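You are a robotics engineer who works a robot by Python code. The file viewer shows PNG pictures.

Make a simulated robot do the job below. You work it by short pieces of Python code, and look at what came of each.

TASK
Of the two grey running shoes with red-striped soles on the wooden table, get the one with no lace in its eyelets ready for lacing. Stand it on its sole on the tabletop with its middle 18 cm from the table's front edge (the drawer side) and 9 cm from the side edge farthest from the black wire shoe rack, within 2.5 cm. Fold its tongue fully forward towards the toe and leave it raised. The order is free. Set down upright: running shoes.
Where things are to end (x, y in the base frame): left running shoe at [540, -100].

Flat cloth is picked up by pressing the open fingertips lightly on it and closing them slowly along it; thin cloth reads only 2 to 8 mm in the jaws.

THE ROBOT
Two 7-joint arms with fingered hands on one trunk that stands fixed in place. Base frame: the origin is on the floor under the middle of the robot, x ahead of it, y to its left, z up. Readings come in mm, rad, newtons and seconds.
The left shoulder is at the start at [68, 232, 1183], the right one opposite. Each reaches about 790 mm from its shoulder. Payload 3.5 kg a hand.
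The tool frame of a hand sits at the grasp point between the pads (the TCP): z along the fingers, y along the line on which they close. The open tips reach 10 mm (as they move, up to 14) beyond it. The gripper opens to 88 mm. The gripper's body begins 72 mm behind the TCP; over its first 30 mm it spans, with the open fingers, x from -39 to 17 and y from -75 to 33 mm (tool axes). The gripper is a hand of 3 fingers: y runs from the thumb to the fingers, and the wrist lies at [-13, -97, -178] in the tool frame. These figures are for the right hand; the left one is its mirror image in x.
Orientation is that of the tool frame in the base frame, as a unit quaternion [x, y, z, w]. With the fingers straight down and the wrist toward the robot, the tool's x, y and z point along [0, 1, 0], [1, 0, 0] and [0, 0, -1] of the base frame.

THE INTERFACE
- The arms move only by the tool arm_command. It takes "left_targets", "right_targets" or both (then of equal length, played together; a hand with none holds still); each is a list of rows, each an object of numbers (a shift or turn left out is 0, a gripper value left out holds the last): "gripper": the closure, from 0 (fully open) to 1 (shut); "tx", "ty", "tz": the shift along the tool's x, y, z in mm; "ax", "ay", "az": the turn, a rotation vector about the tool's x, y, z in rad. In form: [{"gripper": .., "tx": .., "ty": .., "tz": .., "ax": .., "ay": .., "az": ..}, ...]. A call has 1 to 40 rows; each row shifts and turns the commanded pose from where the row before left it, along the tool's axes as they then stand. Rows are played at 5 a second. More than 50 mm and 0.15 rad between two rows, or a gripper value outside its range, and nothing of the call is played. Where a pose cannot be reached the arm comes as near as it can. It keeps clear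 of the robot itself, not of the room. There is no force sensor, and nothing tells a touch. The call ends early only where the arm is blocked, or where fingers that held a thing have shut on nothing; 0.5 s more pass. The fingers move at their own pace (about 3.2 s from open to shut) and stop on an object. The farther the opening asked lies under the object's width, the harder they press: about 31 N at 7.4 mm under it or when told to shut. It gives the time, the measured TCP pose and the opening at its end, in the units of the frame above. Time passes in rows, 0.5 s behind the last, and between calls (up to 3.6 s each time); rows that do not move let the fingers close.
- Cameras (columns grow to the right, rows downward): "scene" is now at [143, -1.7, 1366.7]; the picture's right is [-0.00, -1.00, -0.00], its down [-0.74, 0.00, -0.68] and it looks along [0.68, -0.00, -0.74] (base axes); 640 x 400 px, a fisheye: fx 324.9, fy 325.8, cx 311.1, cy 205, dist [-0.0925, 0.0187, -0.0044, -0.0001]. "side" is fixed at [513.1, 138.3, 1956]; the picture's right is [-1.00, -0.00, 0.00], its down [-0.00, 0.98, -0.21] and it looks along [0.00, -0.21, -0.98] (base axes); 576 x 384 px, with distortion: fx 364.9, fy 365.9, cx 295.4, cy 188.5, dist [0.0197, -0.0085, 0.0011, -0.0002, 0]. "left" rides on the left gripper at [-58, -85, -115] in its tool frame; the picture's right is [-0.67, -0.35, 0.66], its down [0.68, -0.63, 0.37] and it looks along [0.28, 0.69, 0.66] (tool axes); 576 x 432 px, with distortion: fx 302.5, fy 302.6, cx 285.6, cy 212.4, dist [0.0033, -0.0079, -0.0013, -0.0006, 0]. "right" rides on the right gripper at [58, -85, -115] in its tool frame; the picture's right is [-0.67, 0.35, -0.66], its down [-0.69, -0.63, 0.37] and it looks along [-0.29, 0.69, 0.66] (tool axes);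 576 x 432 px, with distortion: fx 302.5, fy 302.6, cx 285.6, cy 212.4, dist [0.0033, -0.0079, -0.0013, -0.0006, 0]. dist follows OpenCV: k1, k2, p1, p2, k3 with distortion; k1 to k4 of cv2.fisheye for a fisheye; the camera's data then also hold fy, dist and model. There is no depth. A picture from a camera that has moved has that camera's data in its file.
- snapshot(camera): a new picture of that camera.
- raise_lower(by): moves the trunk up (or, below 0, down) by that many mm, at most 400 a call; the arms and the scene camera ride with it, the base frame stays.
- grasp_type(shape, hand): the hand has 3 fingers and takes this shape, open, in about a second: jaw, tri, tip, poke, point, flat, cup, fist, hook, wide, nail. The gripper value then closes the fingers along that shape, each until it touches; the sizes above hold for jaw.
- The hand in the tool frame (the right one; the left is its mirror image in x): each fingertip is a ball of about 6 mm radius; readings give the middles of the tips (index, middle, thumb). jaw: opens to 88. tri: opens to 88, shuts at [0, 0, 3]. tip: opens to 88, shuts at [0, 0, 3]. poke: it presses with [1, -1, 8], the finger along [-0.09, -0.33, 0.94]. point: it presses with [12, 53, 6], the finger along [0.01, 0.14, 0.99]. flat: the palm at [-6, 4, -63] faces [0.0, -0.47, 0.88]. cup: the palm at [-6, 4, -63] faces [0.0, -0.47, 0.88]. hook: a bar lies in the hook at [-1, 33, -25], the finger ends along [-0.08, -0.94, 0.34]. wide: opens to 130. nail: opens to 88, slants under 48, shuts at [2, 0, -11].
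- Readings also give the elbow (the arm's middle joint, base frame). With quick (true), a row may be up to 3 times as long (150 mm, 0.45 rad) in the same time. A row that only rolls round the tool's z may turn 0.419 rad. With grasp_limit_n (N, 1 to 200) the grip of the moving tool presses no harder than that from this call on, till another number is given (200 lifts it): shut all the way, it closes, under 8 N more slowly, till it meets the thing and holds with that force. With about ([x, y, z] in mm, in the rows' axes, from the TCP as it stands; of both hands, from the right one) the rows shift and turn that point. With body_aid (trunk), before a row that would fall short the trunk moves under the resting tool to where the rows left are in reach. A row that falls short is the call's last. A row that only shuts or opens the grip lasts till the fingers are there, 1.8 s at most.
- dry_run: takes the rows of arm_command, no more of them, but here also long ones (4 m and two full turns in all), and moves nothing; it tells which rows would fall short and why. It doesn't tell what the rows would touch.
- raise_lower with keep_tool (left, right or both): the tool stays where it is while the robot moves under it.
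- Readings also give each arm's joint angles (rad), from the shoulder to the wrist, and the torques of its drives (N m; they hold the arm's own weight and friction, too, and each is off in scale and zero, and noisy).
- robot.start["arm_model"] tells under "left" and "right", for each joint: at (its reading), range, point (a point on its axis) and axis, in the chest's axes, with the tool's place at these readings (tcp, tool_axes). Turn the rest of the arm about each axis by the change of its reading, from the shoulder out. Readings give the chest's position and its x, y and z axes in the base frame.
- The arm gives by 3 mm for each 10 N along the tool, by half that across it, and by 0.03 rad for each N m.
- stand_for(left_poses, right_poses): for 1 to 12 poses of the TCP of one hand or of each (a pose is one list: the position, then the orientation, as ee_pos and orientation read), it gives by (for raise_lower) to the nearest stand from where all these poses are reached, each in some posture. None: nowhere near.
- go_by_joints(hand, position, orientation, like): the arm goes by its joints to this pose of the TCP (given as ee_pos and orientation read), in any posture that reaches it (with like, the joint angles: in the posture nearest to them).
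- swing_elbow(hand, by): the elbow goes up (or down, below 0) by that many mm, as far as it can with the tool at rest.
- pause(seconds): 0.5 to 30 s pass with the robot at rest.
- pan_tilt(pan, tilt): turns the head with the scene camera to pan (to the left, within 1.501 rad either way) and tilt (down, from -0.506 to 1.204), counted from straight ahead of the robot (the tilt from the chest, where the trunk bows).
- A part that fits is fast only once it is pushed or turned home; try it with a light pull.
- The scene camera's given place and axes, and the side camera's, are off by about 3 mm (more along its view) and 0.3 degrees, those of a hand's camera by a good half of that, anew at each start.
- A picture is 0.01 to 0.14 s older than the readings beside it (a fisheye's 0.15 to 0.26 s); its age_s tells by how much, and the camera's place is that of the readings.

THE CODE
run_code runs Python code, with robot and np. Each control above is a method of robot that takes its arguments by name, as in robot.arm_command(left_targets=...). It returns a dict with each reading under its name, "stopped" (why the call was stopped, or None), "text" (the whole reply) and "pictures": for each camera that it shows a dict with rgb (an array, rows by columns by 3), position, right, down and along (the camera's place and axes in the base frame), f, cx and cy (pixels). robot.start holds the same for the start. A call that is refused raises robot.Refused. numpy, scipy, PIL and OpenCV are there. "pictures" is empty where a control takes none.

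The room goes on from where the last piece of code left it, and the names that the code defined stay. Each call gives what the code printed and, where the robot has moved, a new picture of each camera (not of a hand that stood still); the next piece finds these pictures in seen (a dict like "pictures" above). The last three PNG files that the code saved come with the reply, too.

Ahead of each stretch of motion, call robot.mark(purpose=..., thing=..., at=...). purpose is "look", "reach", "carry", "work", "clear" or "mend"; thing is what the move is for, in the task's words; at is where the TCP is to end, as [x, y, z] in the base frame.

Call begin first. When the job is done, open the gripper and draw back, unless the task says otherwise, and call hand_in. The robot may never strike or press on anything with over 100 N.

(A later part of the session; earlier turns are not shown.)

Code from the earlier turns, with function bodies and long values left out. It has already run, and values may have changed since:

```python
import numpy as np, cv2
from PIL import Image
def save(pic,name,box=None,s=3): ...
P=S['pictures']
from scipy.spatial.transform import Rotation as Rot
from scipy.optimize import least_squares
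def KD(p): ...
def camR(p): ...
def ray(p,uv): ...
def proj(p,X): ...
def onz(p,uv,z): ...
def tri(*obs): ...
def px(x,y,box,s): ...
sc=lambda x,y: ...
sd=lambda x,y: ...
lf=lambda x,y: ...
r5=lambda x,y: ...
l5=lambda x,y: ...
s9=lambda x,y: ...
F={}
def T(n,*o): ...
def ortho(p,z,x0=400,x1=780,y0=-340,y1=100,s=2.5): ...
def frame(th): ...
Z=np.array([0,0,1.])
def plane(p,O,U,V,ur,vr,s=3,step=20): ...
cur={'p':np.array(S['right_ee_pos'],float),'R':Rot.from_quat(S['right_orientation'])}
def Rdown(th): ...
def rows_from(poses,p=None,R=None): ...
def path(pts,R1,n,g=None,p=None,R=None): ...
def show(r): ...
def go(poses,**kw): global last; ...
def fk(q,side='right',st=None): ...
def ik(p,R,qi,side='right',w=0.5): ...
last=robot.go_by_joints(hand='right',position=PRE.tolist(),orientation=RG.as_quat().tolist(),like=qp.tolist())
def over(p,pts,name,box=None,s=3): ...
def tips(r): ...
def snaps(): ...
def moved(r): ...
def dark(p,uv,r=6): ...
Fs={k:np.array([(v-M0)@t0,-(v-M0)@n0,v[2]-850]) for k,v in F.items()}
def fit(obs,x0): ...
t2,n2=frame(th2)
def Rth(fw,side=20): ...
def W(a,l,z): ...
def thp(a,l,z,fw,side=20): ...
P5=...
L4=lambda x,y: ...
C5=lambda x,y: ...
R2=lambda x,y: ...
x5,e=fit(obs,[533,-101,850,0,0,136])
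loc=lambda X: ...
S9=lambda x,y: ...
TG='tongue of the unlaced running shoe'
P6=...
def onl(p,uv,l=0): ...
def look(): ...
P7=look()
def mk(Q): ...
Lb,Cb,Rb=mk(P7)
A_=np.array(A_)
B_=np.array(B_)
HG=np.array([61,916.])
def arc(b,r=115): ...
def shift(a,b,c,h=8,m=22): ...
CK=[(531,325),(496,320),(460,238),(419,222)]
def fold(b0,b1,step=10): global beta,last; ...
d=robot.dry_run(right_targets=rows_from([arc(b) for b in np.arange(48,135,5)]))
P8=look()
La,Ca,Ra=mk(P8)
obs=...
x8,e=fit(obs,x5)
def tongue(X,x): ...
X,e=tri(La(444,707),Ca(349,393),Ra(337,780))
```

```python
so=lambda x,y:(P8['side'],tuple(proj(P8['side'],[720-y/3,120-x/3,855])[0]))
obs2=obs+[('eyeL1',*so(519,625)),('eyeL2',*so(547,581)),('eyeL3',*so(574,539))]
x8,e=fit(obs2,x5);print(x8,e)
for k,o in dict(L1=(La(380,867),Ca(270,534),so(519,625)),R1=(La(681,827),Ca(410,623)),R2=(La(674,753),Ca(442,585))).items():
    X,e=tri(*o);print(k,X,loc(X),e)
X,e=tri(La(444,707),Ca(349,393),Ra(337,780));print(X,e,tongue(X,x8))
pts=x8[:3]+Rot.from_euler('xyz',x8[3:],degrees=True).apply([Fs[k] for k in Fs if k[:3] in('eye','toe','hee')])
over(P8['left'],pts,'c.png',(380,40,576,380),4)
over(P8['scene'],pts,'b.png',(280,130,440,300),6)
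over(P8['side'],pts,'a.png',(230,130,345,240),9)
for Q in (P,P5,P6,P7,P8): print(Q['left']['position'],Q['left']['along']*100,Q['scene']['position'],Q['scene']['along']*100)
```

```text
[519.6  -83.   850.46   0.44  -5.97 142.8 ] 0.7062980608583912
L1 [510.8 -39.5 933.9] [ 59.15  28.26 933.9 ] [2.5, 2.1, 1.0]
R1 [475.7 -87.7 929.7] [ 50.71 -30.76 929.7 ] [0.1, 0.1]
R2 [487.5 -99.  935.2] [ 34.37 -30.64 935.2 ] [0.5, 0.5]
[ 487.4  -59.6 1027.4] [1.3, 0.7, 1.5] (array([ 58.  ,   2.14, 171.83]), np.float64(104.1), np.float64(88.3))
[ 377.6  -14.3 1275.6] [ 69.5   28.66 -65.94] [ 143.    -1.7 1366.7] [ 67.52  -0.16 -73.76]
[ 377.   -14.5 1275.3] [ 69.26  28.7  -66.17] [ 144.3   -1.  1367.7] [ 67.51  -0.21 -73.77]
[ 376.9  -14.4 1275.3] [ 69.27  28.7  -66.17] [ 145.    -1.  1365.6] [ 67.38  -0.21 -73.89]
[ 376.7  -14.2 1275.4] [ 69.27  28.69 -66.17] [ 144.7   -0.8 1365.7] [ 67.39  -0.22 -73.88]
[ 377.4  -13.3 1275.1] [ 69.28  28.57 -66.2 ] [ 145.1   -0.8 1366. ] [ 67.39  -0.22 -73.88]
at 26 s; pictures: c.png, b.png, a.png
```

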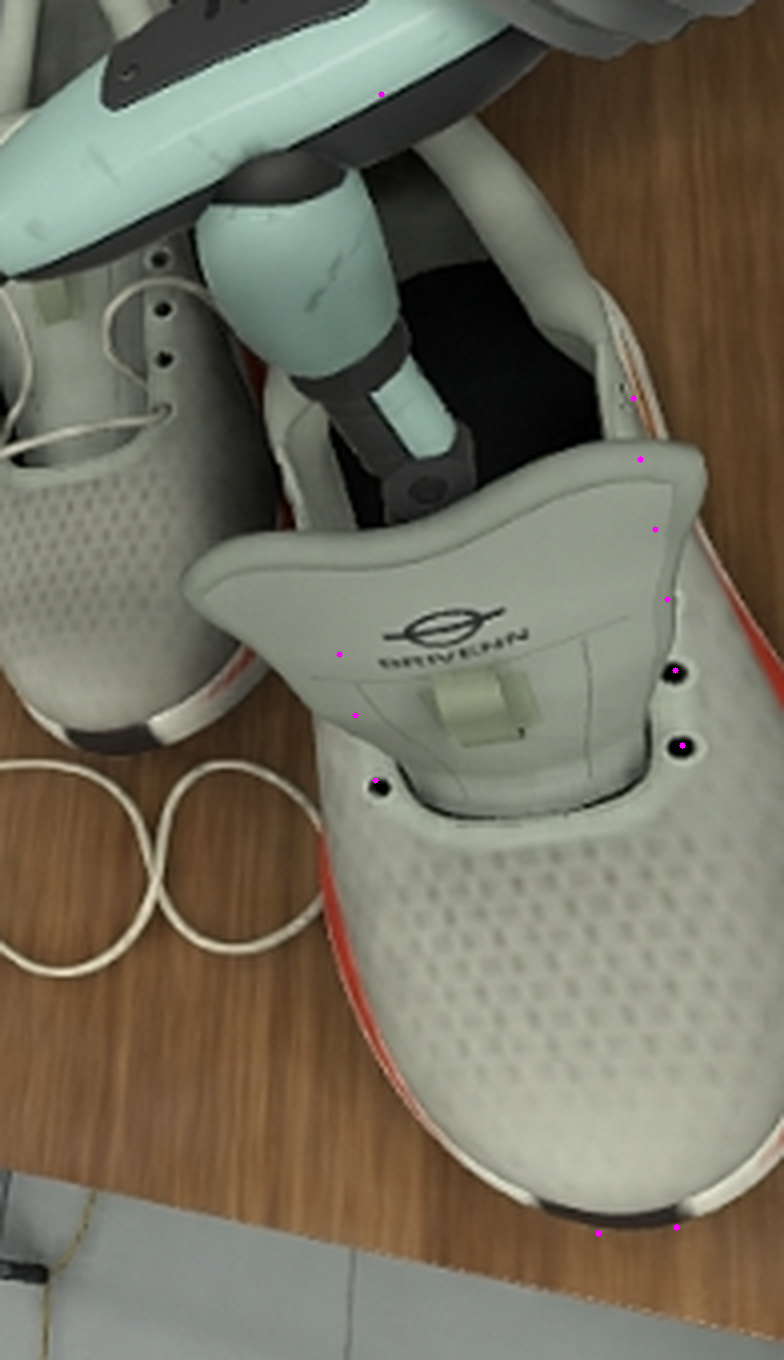

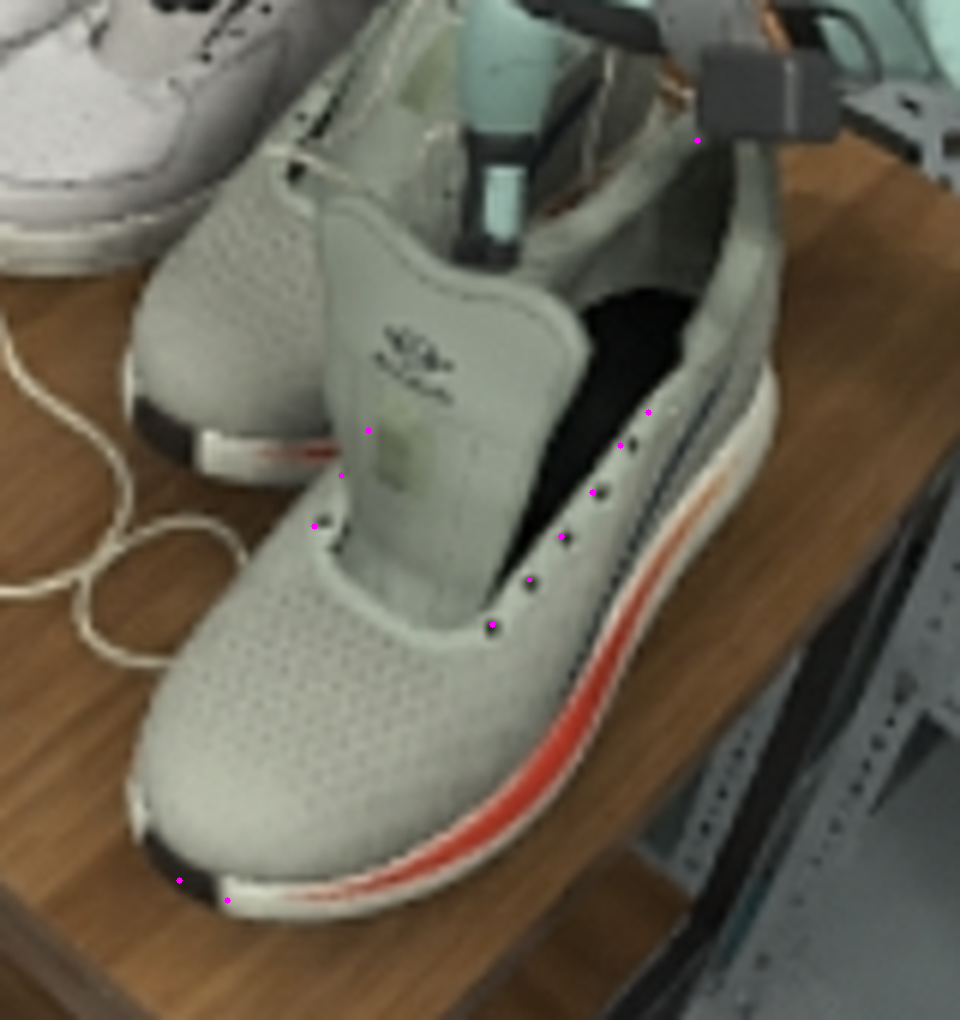

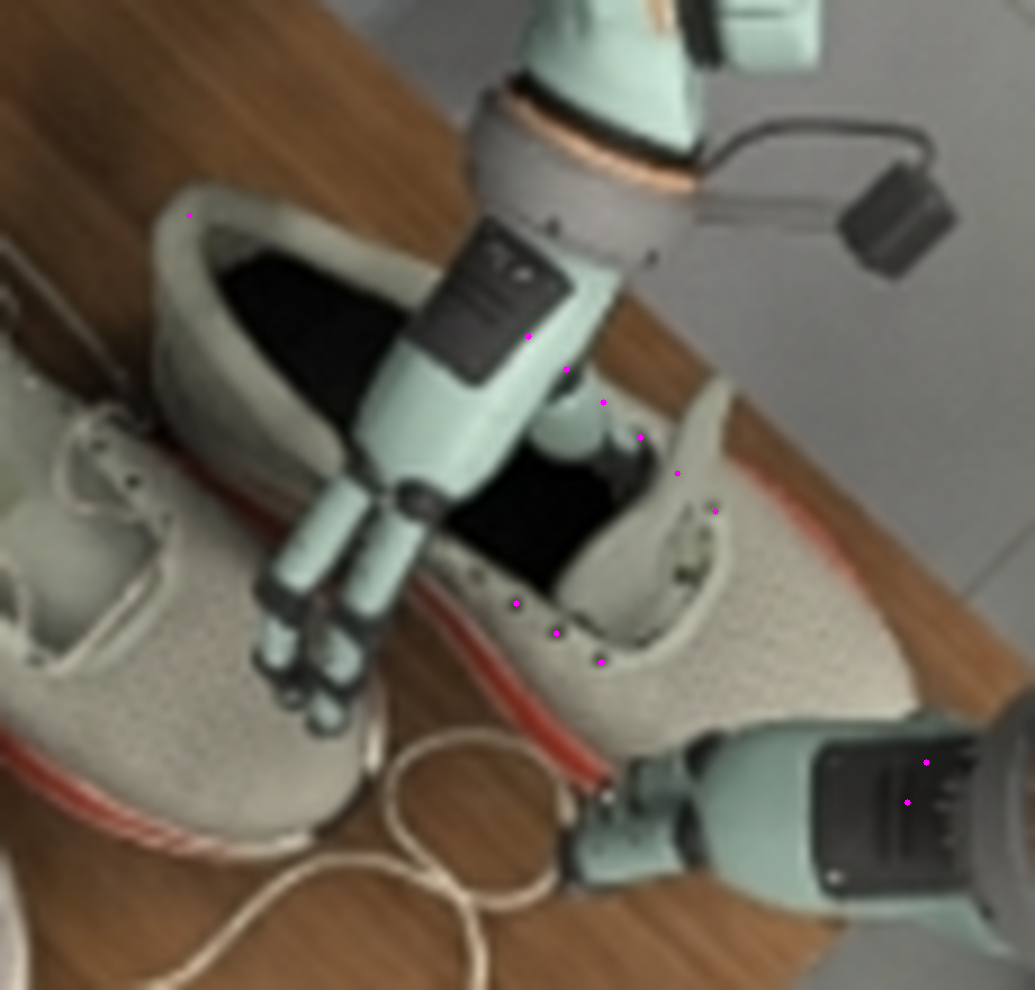

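```python
Lc=lambda x,y:(P8['left'],px(x,y,(380,40),4)); Sc=lambda x,y:(P8['side'],px(x,y,(230,130),9))
obs3=obs2+[('toe black',*Lc(610,1218)),('toe blackR',*Lc(686,1211)),('eyeR1',*Sc(713,507)),('heel top',*Sc(187,203))]
x8,e=fit(obs3,x5);print(x8,e)
print(tri(Lc(686,1211),Ca(186,844)),tri(L4(603,1222),C5(183,822)))
print(tongue(X,x8))
def fit2(obs,x0):
    def f(y):
        x=np.array([y[0],y[1],848.2,0,0,y[2]]);R=Rot.from_euler('xyz',x[3:],degrees=True)
        return np.concatenate([proj(p,x[:3]+R.apply(Fs[k]))[0]-np.array(uv) for k,p,uv in obs])
    r=least_squares(f,x0[[0,1,5]],loss='soft_l1');y=r.x;return np.array([y[0],y[1],848.2,0,0,y[2]]),np.abs(r.fun).mean()
xf,e=fit2(obs3,x5);print(xf,e,tongue(X,xf))
P9=snaps()
over(P9['left'],[],'c.png',(380,40,576,380),4)
over(P9['scene'],[],'b.png',(280,130,440,300),6)
over(P9['side'],[],'a.png',(230,130,345,240),9)
```

```text
[527.47 -83.84 850.6   -1.94  -1.8  144.5 ] 0.6930100971020552
(array([407. , -13.4, 900.9]), [2.5, 2.5]) (array([427.7, -12.4, 882.1]), [1.8, 1.8])
(array([ 52.22,  -2.39, 175.27]), np.float64(107.8), np.float64(85.3))
[528.3  -88.   848.2    0.     0.   143.79] 0.8514998196038598 (array([ 49.78,   1.25, 179.2 ]), np.float64(112.0), np.float64(84.2))
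at 26 s; pictures: c.png, b.png, a.png
```

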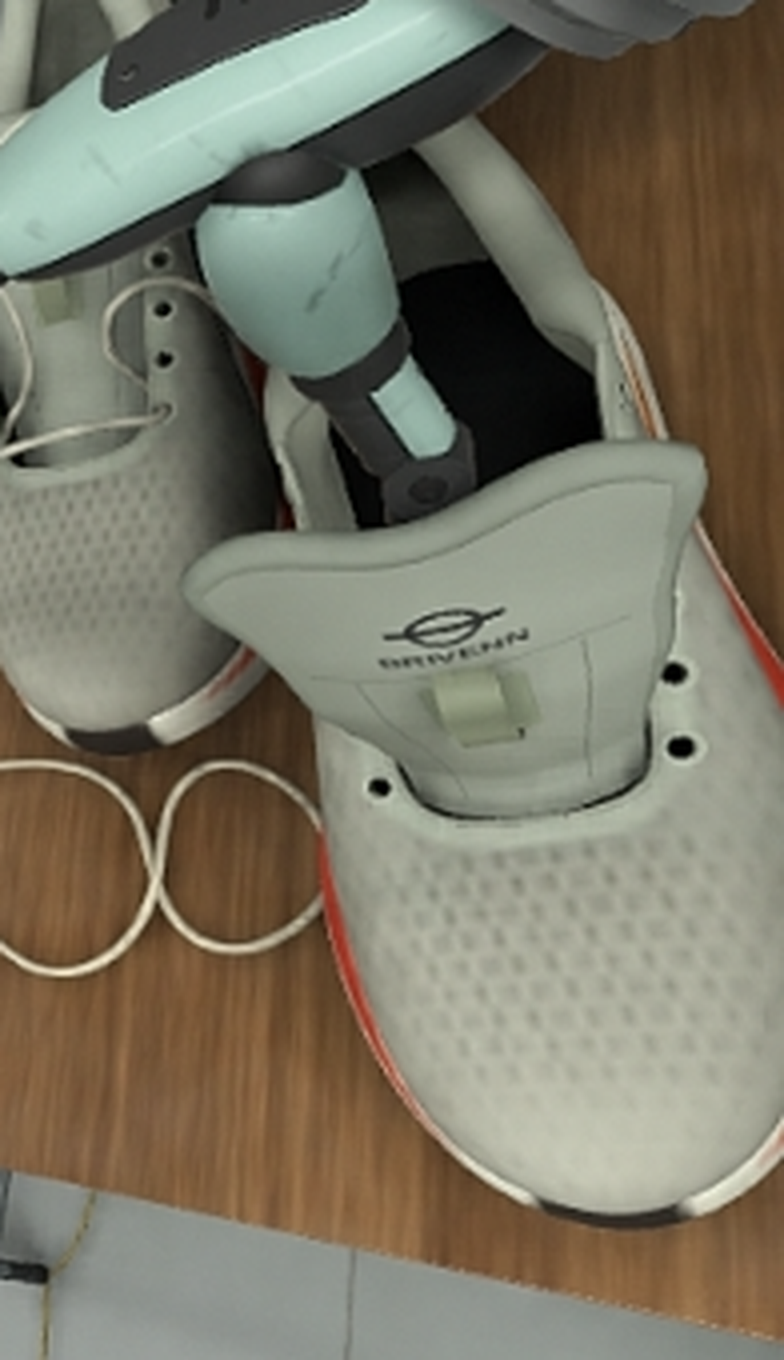

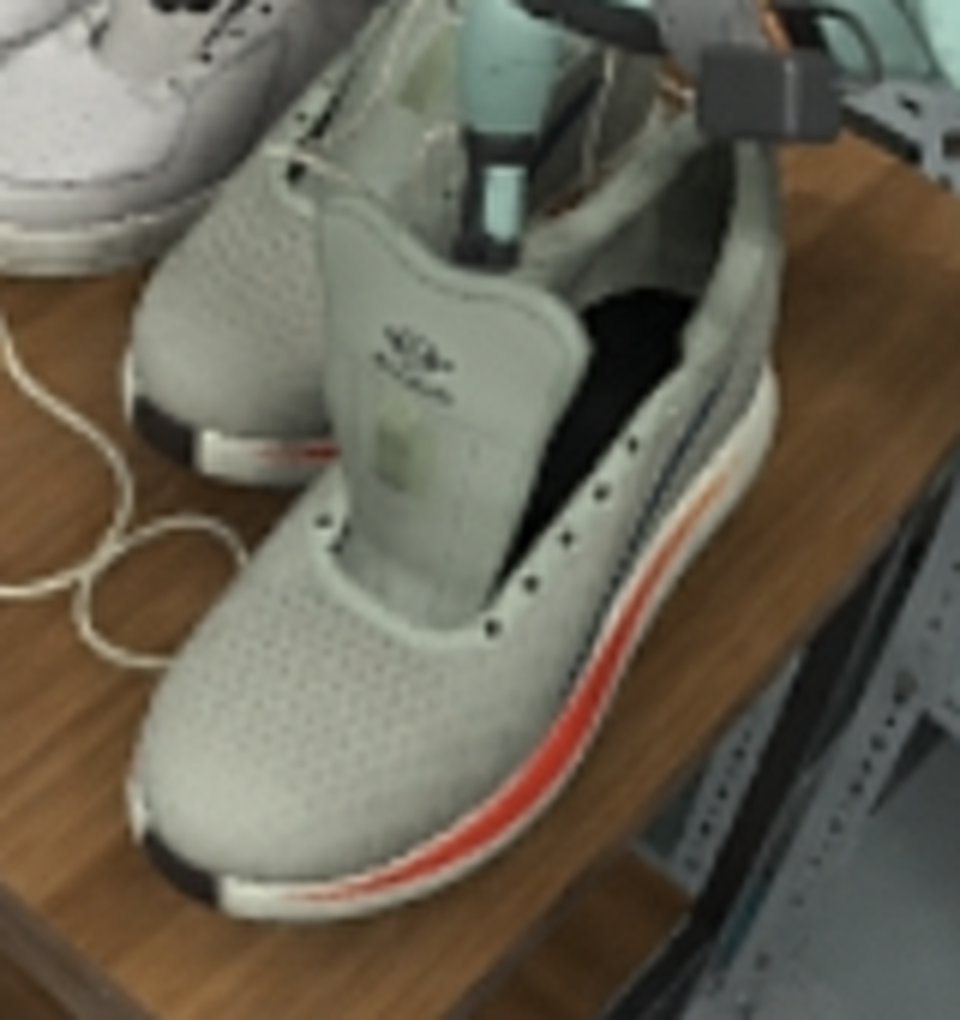

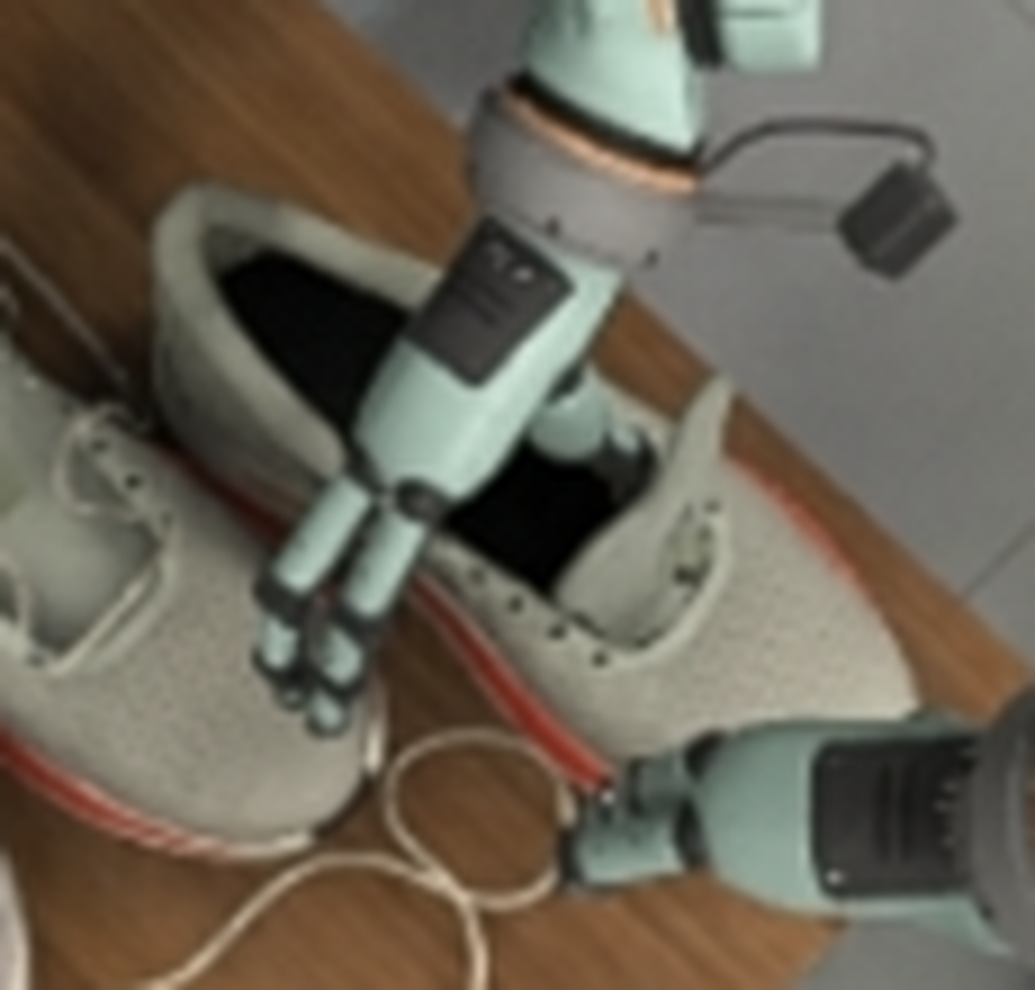

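```python
p0,R0=cur['p'].copy(),cur['R']
E=p0-85*t2-70*n2+Z*95; RE=Rth(10,15)
ps=[(p0-4*t2,R0),(p0-13*t2+Z*2,R0),(p0-26*t2+Z*9,R0)]
ps+=path([p0-50*t2-8*n2+Z*42,E],RE,7,p=ps[-1][0],R=R0)
d=robot.dry_run(right_targets=rows_from(ps));print(d['text'],E)
if 'every row' in d['text']:
    robot.mark(purpose='clear',thing=TG,at=E.round().tolist())
    go(ps)
    P10=snaps()
    over(P10['left'],[],'c.png',(380,40,576,380),4)
    over(P10['scene'],[],'b.png',(280,130,440,300),6)
    over(P10['side'],[],'a.png',(230,130,345,240),9)
```

```text
every row is in reach
right fingertips at the last pose, as now bent (base frame): [[595.0, -100.0, 1160.0], [606.0, -110.0, 1156.0], [516.0, -182.0, 1129.0]] [ 557.59 -141.25 1141.08]
stopped None
t 28.4
right_ee_pos [557.3, -141.5, 1142.7]
right_orientation [0.383, 0.91, 0.154, -0.031]
right_grip_width 104.5
right_fingertips [[4.5, 57.7, -3.1], [-10.0, 59.0, -1.5], [-0.2, -58.9, -2.8]]
right_elbow [280.2, -450.8, 1193.0]
right_joint angles [1.398, 1.182, -0.815, 1.698, 2.058, -1.148, 0.431]
right_joint torques [9.09, 3.77, 8.7, -0.07, -0.15, 0.2, 0.0]
err [-0.3 -0.3  1.6] [ 0. -0. -0.]
at 28 s; pictures: scene, right, side, c.png, b.png, a.png
```

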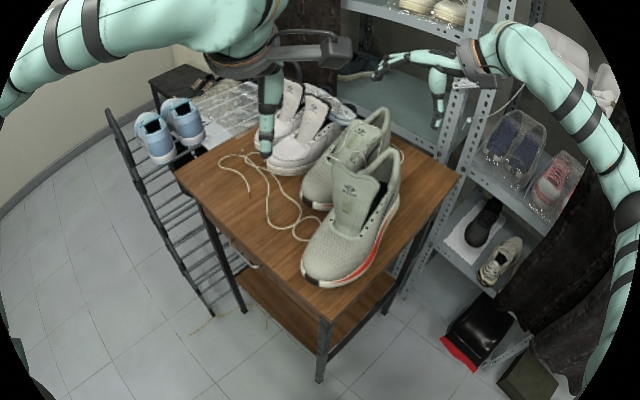

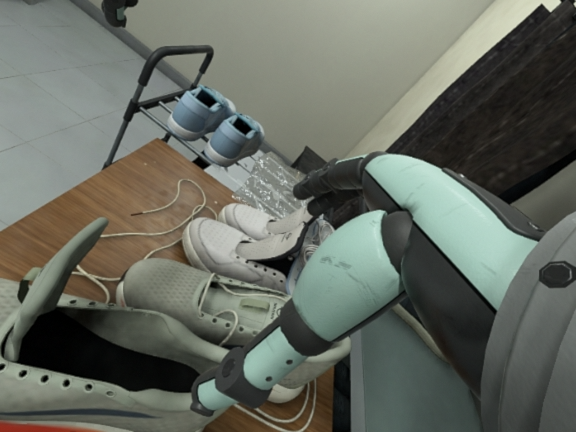

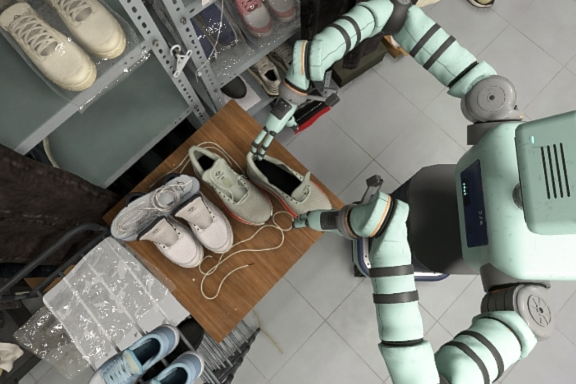

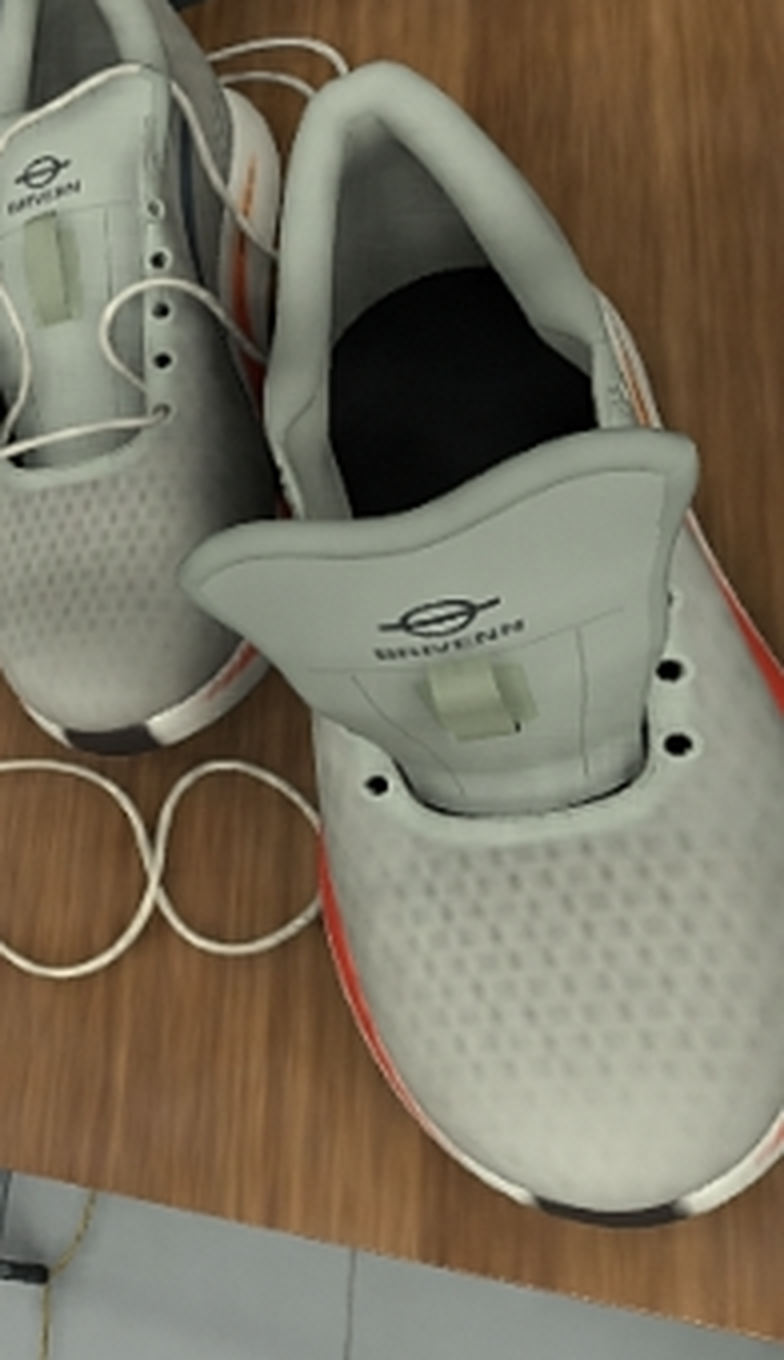

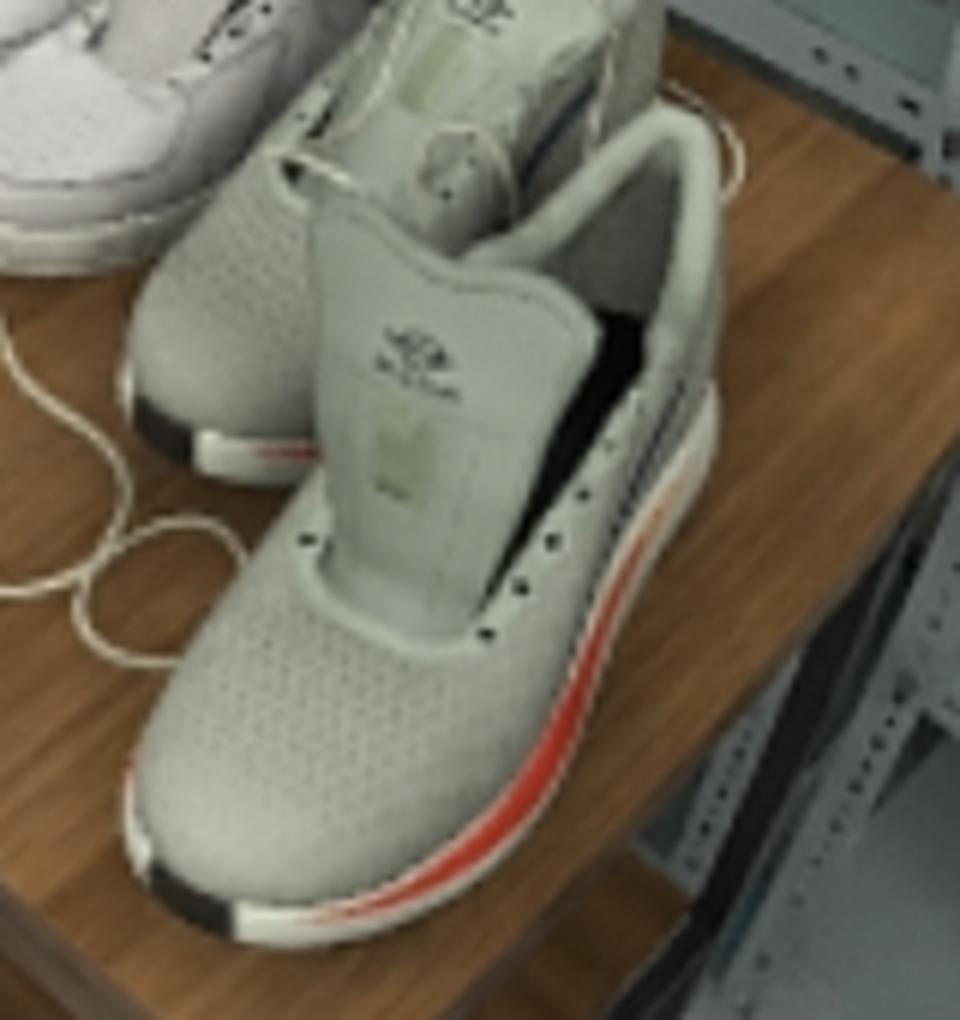

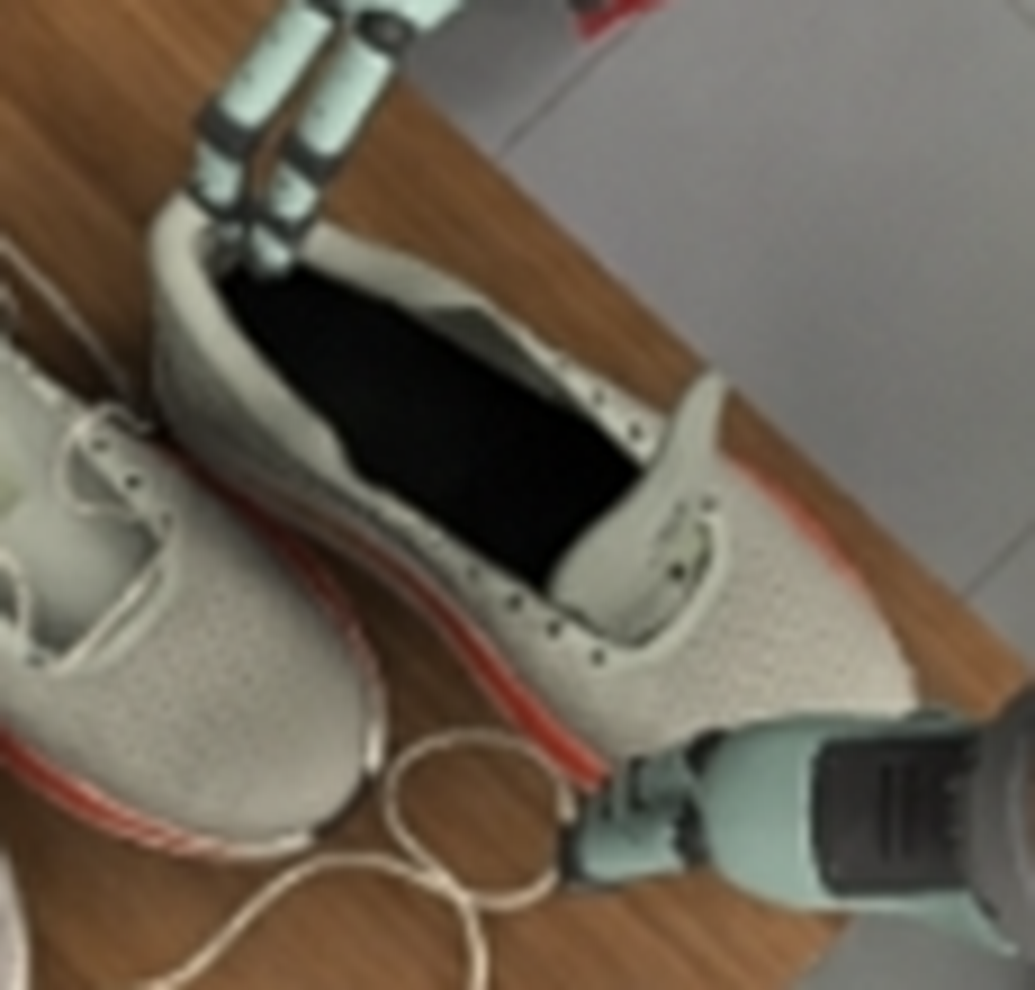

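```python
def mk2(Q): return (lambda x,y:(Q['left'],px(x,y,(380,40),4))),(lambda x,y:(Q['scene'],px(x,y,(280,130),6))),(lambda x,y:(Q['side'],px(x,y,(230,130),9)))
Ld,Cd,Sd=mk2(P10);Rd=lambda u,v:(P10['right'],dark(P10['right'],(u,v),5))
ob=[('eyeR1',*Ld(678,744)),('eyeR2',*Ld(669,670)),('eyeR6',*Ld(619,393)),('eyeL1',*Ld(377,785)),('toe black',*Ld(610,1217)),('toe blackR',*Ld(686,1210)),
('eyeR1',*Cd(487,634)),('eyeR2',*Cd(520,587)),('eyeR3',*Cd(552,541)),('eyeR4',*Cd(583,495)),('eyeL1',*Cd(307,541)),('toe blackR',*Cd(234,920)),
('eyeR1',*Sd(708,503)),('eyeR3',*Sd(636,432)),('eyeR4',*Sd(599,398)),('eyeL1',*Sd(598,656)),('eyeL2',*Sd(555,628)),('eyeL3',*Sd(513,601)),
('eyeR2',*Rd(23,373)),('eyeR3',*Rd(44,378)),('eyeR4',*Rd(66,383)),('eyeR5',*Rd(88,387))]
x10,e=fit(ob,xf);print(x10,e);xg,e=fit2(ob,xf);print(xg,e)
X,e=tri(Ld(439,618),Cd(420,351),Sd(679,570));print(X,e,tongue(X,x10),tongue(X,xg))
for x in (x10,xg):
    mid=x[:3]+Rot.from_euler('xyz',x[3:],degrees=True).apply([-4,0,40])
    FR=np.array([349.8,-34.8]);dv=np.array([722.7,-396.5])-FR;sv=np.array([729,351.])-FR
    print('mid',mid,'err',np.linalg.norm(mid[:2]-[540,-100]),'from front',(mid[:2]-FR)@dv/np.linalg.norm(dv),'from side',(mid[:2]-FR)@sv/np.linalg.norm(sv))
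# tongue angle under load, from the older scene picture alone
Le,Ce,Se=mk2(P9)
o9=[('eyeR1',*Ce(492,627)),('eyeR2',*Ce(531,582)),('eyeR3',*Ce(567,538)),('eyeR4',*Ce(601,492)),('eyeR5',*Ce(632,443)),('eyeL1',*Ce(324,521)),('toe blackR',*Ce(219,889)),('toe black',*Ce(178,866))]
x9,e=fit(o9,x5);print('older scene',x9,e)
def ang(p,uv,x):
    R=Rot.from_euler('xyz',x[3:],degrees=True);A=np.radians(np.arange(0,120,.1))
    pts=x[:3]+R.apply(np.c_[61-113*np.cos(A),0*A-.5,67.8+113*np.sin(A)]);d=np.linalg.norm(proj(p,pts)-np.array(uv),axis=1);return np.degrees(A[d.argmin()]).round(1),d.min().round(1)
print('loaded',ang(*Ce(418,351),x9),'now',ang(*Cd(420,351),xg),ang(*Ld(439,618),xg),ang(*Sd(679,570),xg))
Image.fromarray(np.hstack([ortho(Q['side'],853,x0=330,x1=1120,y0=-420,y1=370,s=1.2) for Q in (P,P10)])).save('a.png')
over(P10['right'],[],'b.png',(0,170,360,432),3)
Image.fromarray(((ortho(P['side'],853,x0=380,x1=720,y0=-260,y1=120,s=3).astype(int)+ortho(P10['side'],853,x0=380,x1=720,y0=-260,y1=120,s=3))//2).astype(np.uint8)).save('c.png')
```

```text
[525.47 -89.13 847.72   1.73  -0.79 143.29] 0.5681913880698872
[527.95 -87.2  848.2    0.     0.   144.09] 0.5969606840390039
[ 489.6  -57.  1025.6] [4.5, 3.2, 7.5] (array([ 50.39,   1.03, 177.26]), np.float64(110.0), np.float64(84.5)) (array([ 48.78,  -1.97, 177.4 ]), np.float64(110.3), np.float64(83.6))
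mid [529.83 -90.88 887.64] err 13.656244664562957 from front 168.27573434674818 from side 86.2026953335746
mid [531.19 -89.55 888.2 ] err 13.665260575909471 from front 168.32511693135066 from side 88.10700530663743
older scene [529.69 -97.3  851.94   1.56   2.72 136.92] 0.1508825303194623
loaded (np.float64(82.9), np.float64(4.1)) now (np.float64(83.7), np.float64(1.5)) (np.float64(82.3), np.float64(2.2)) (np.float64(86.4), np.float64(3.0))
at 28 s; pictures: a.png, b.png, c.png
```

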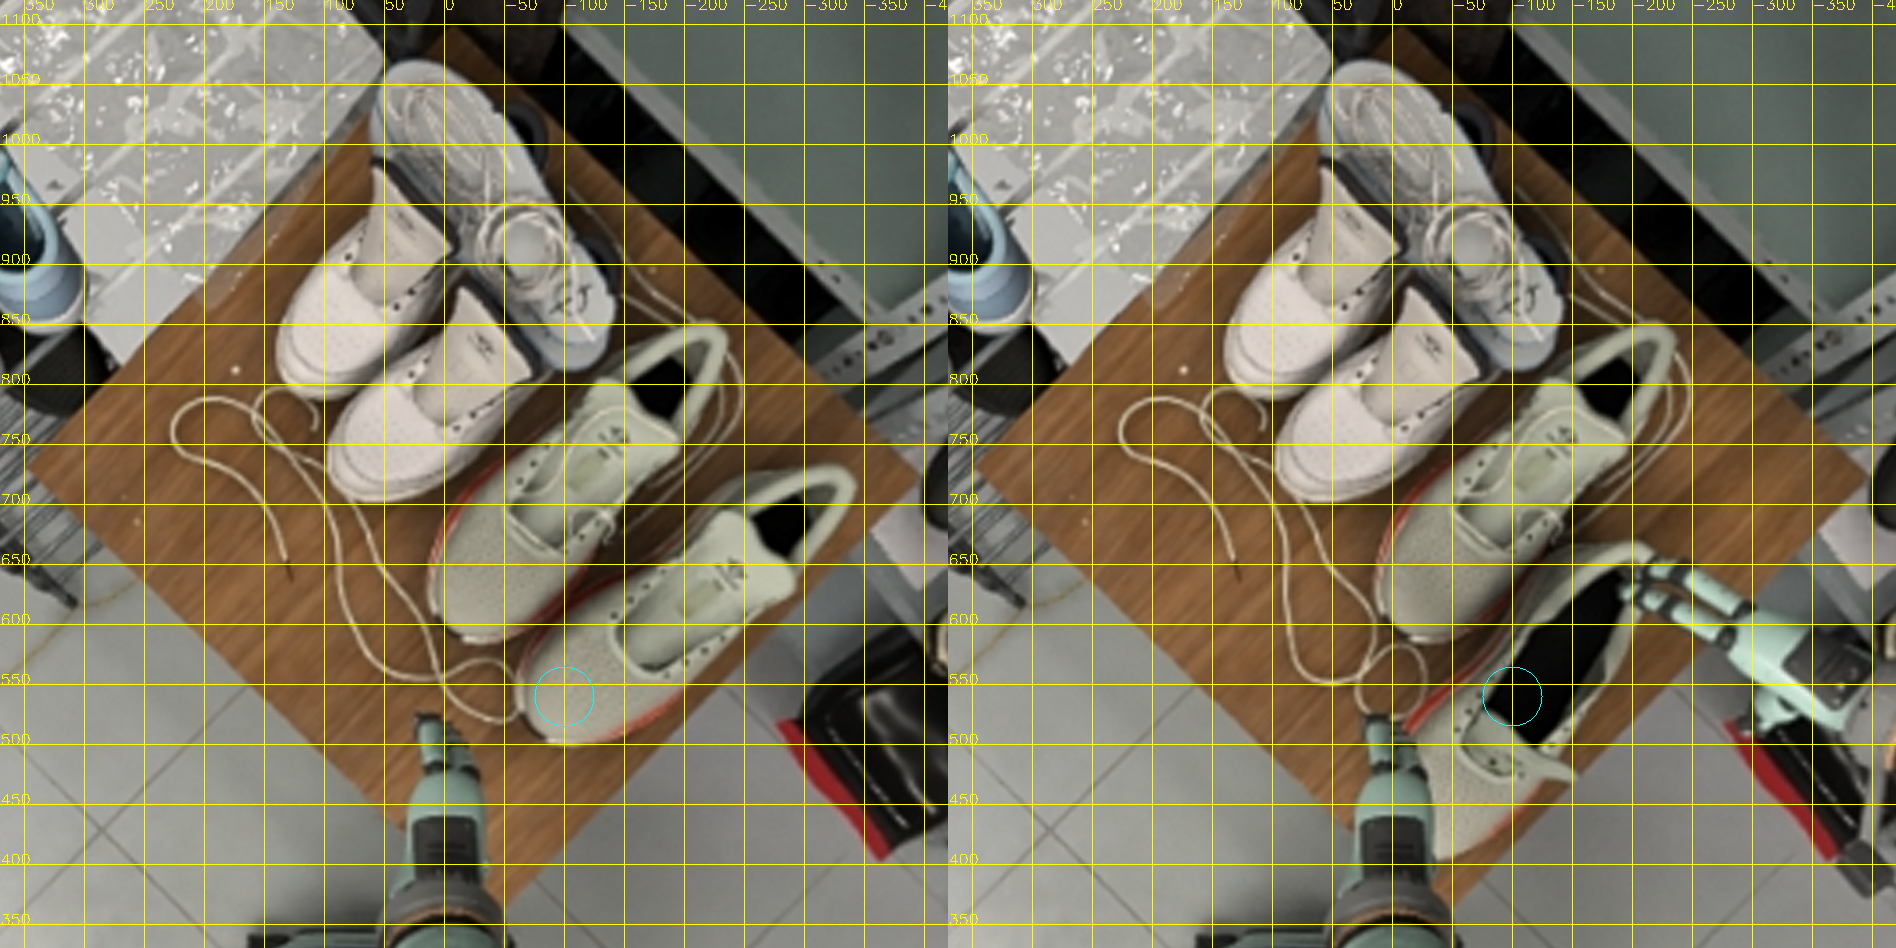

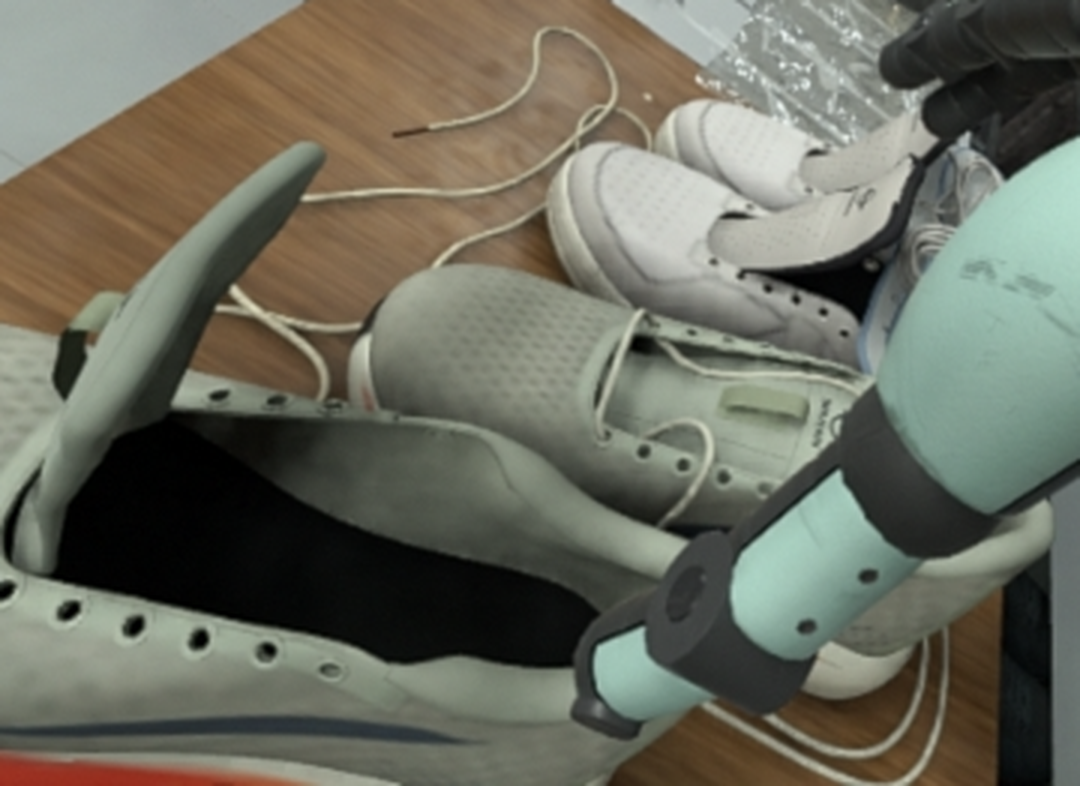

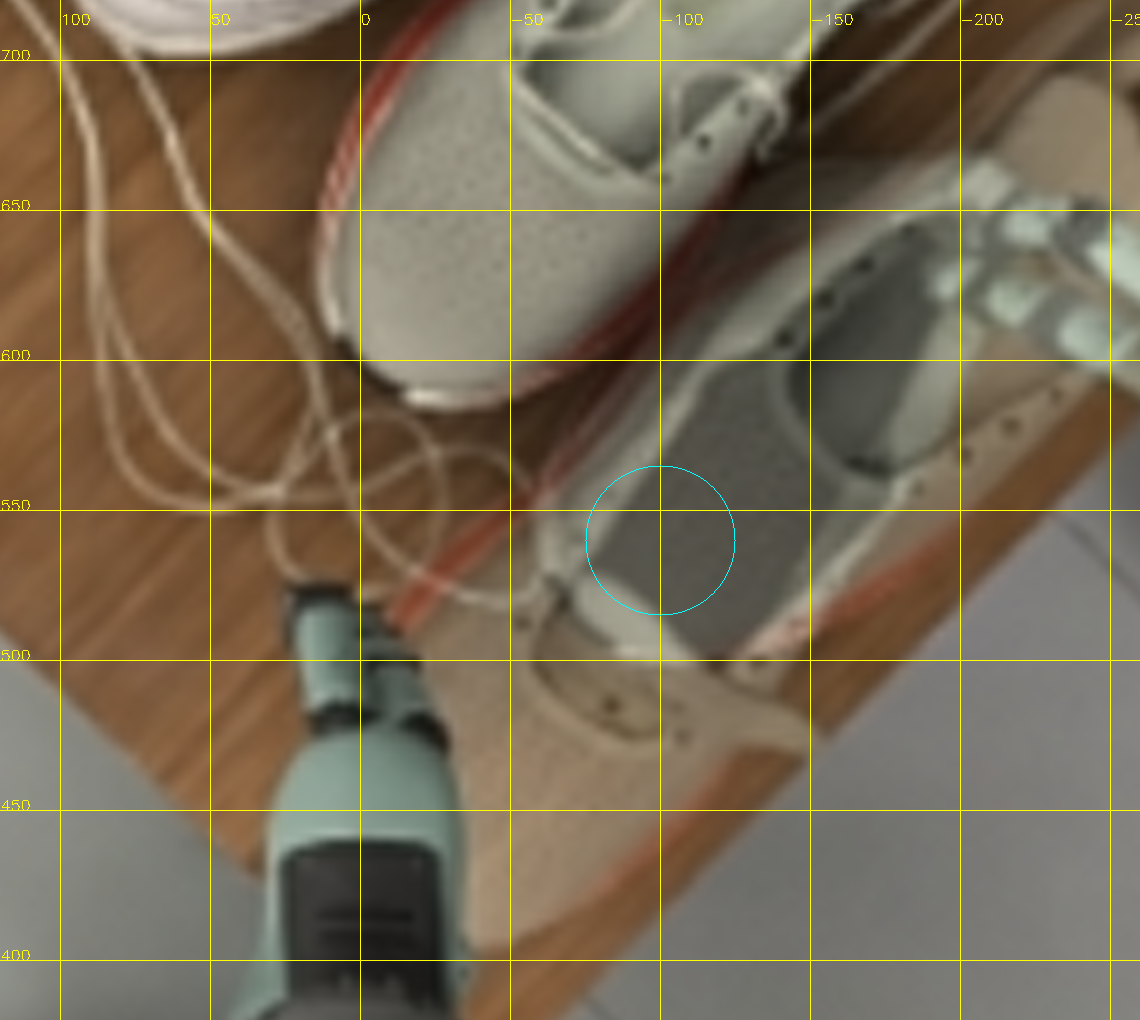

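```python
r=robot.pause(seconds=4)
P11=snaps()
c=[px(439,618,(380,40),4),px(678,744,(380,40),4),px(377,785,(380,40),4),px(686,1210,(380,40),4),(419,222)]
print(shift(P10['left'],P11['left'],c))
print(shift(P9['left'],P11['left'],c))
over(P11['scene'],[],'b.png',(260,90,470,320),4)
```

```text
[[0.22 0.03]
 [0.17 0.06]
 [0.15 0.05]
 [0.25 0.09]
 [0.13 0.  ]]
[[-1.16 -2.5 ]
 [-0.65 -0.7 ]
 [-0.45 -0.53]
 [-0.42 -0.54]
 [-0.18  0.15]]
at 32 s; pictures: scene, side, b.png
```

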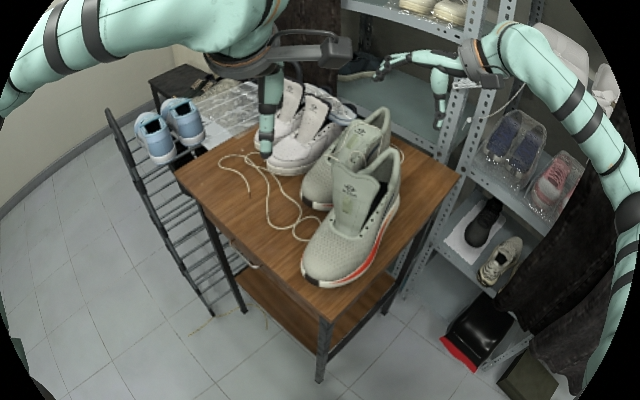

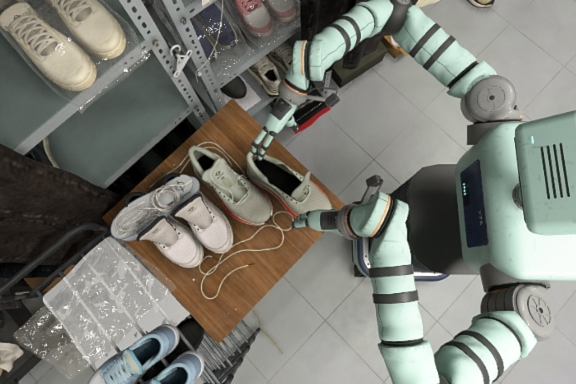

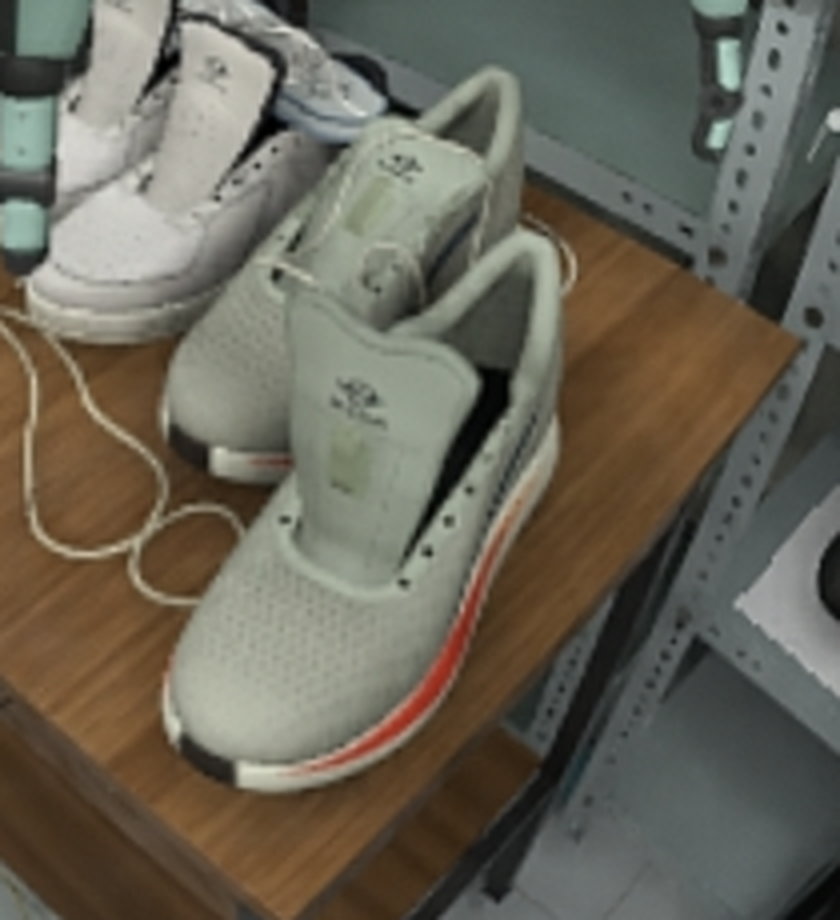

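Request:
hand_in()

```text
Handed in.
```

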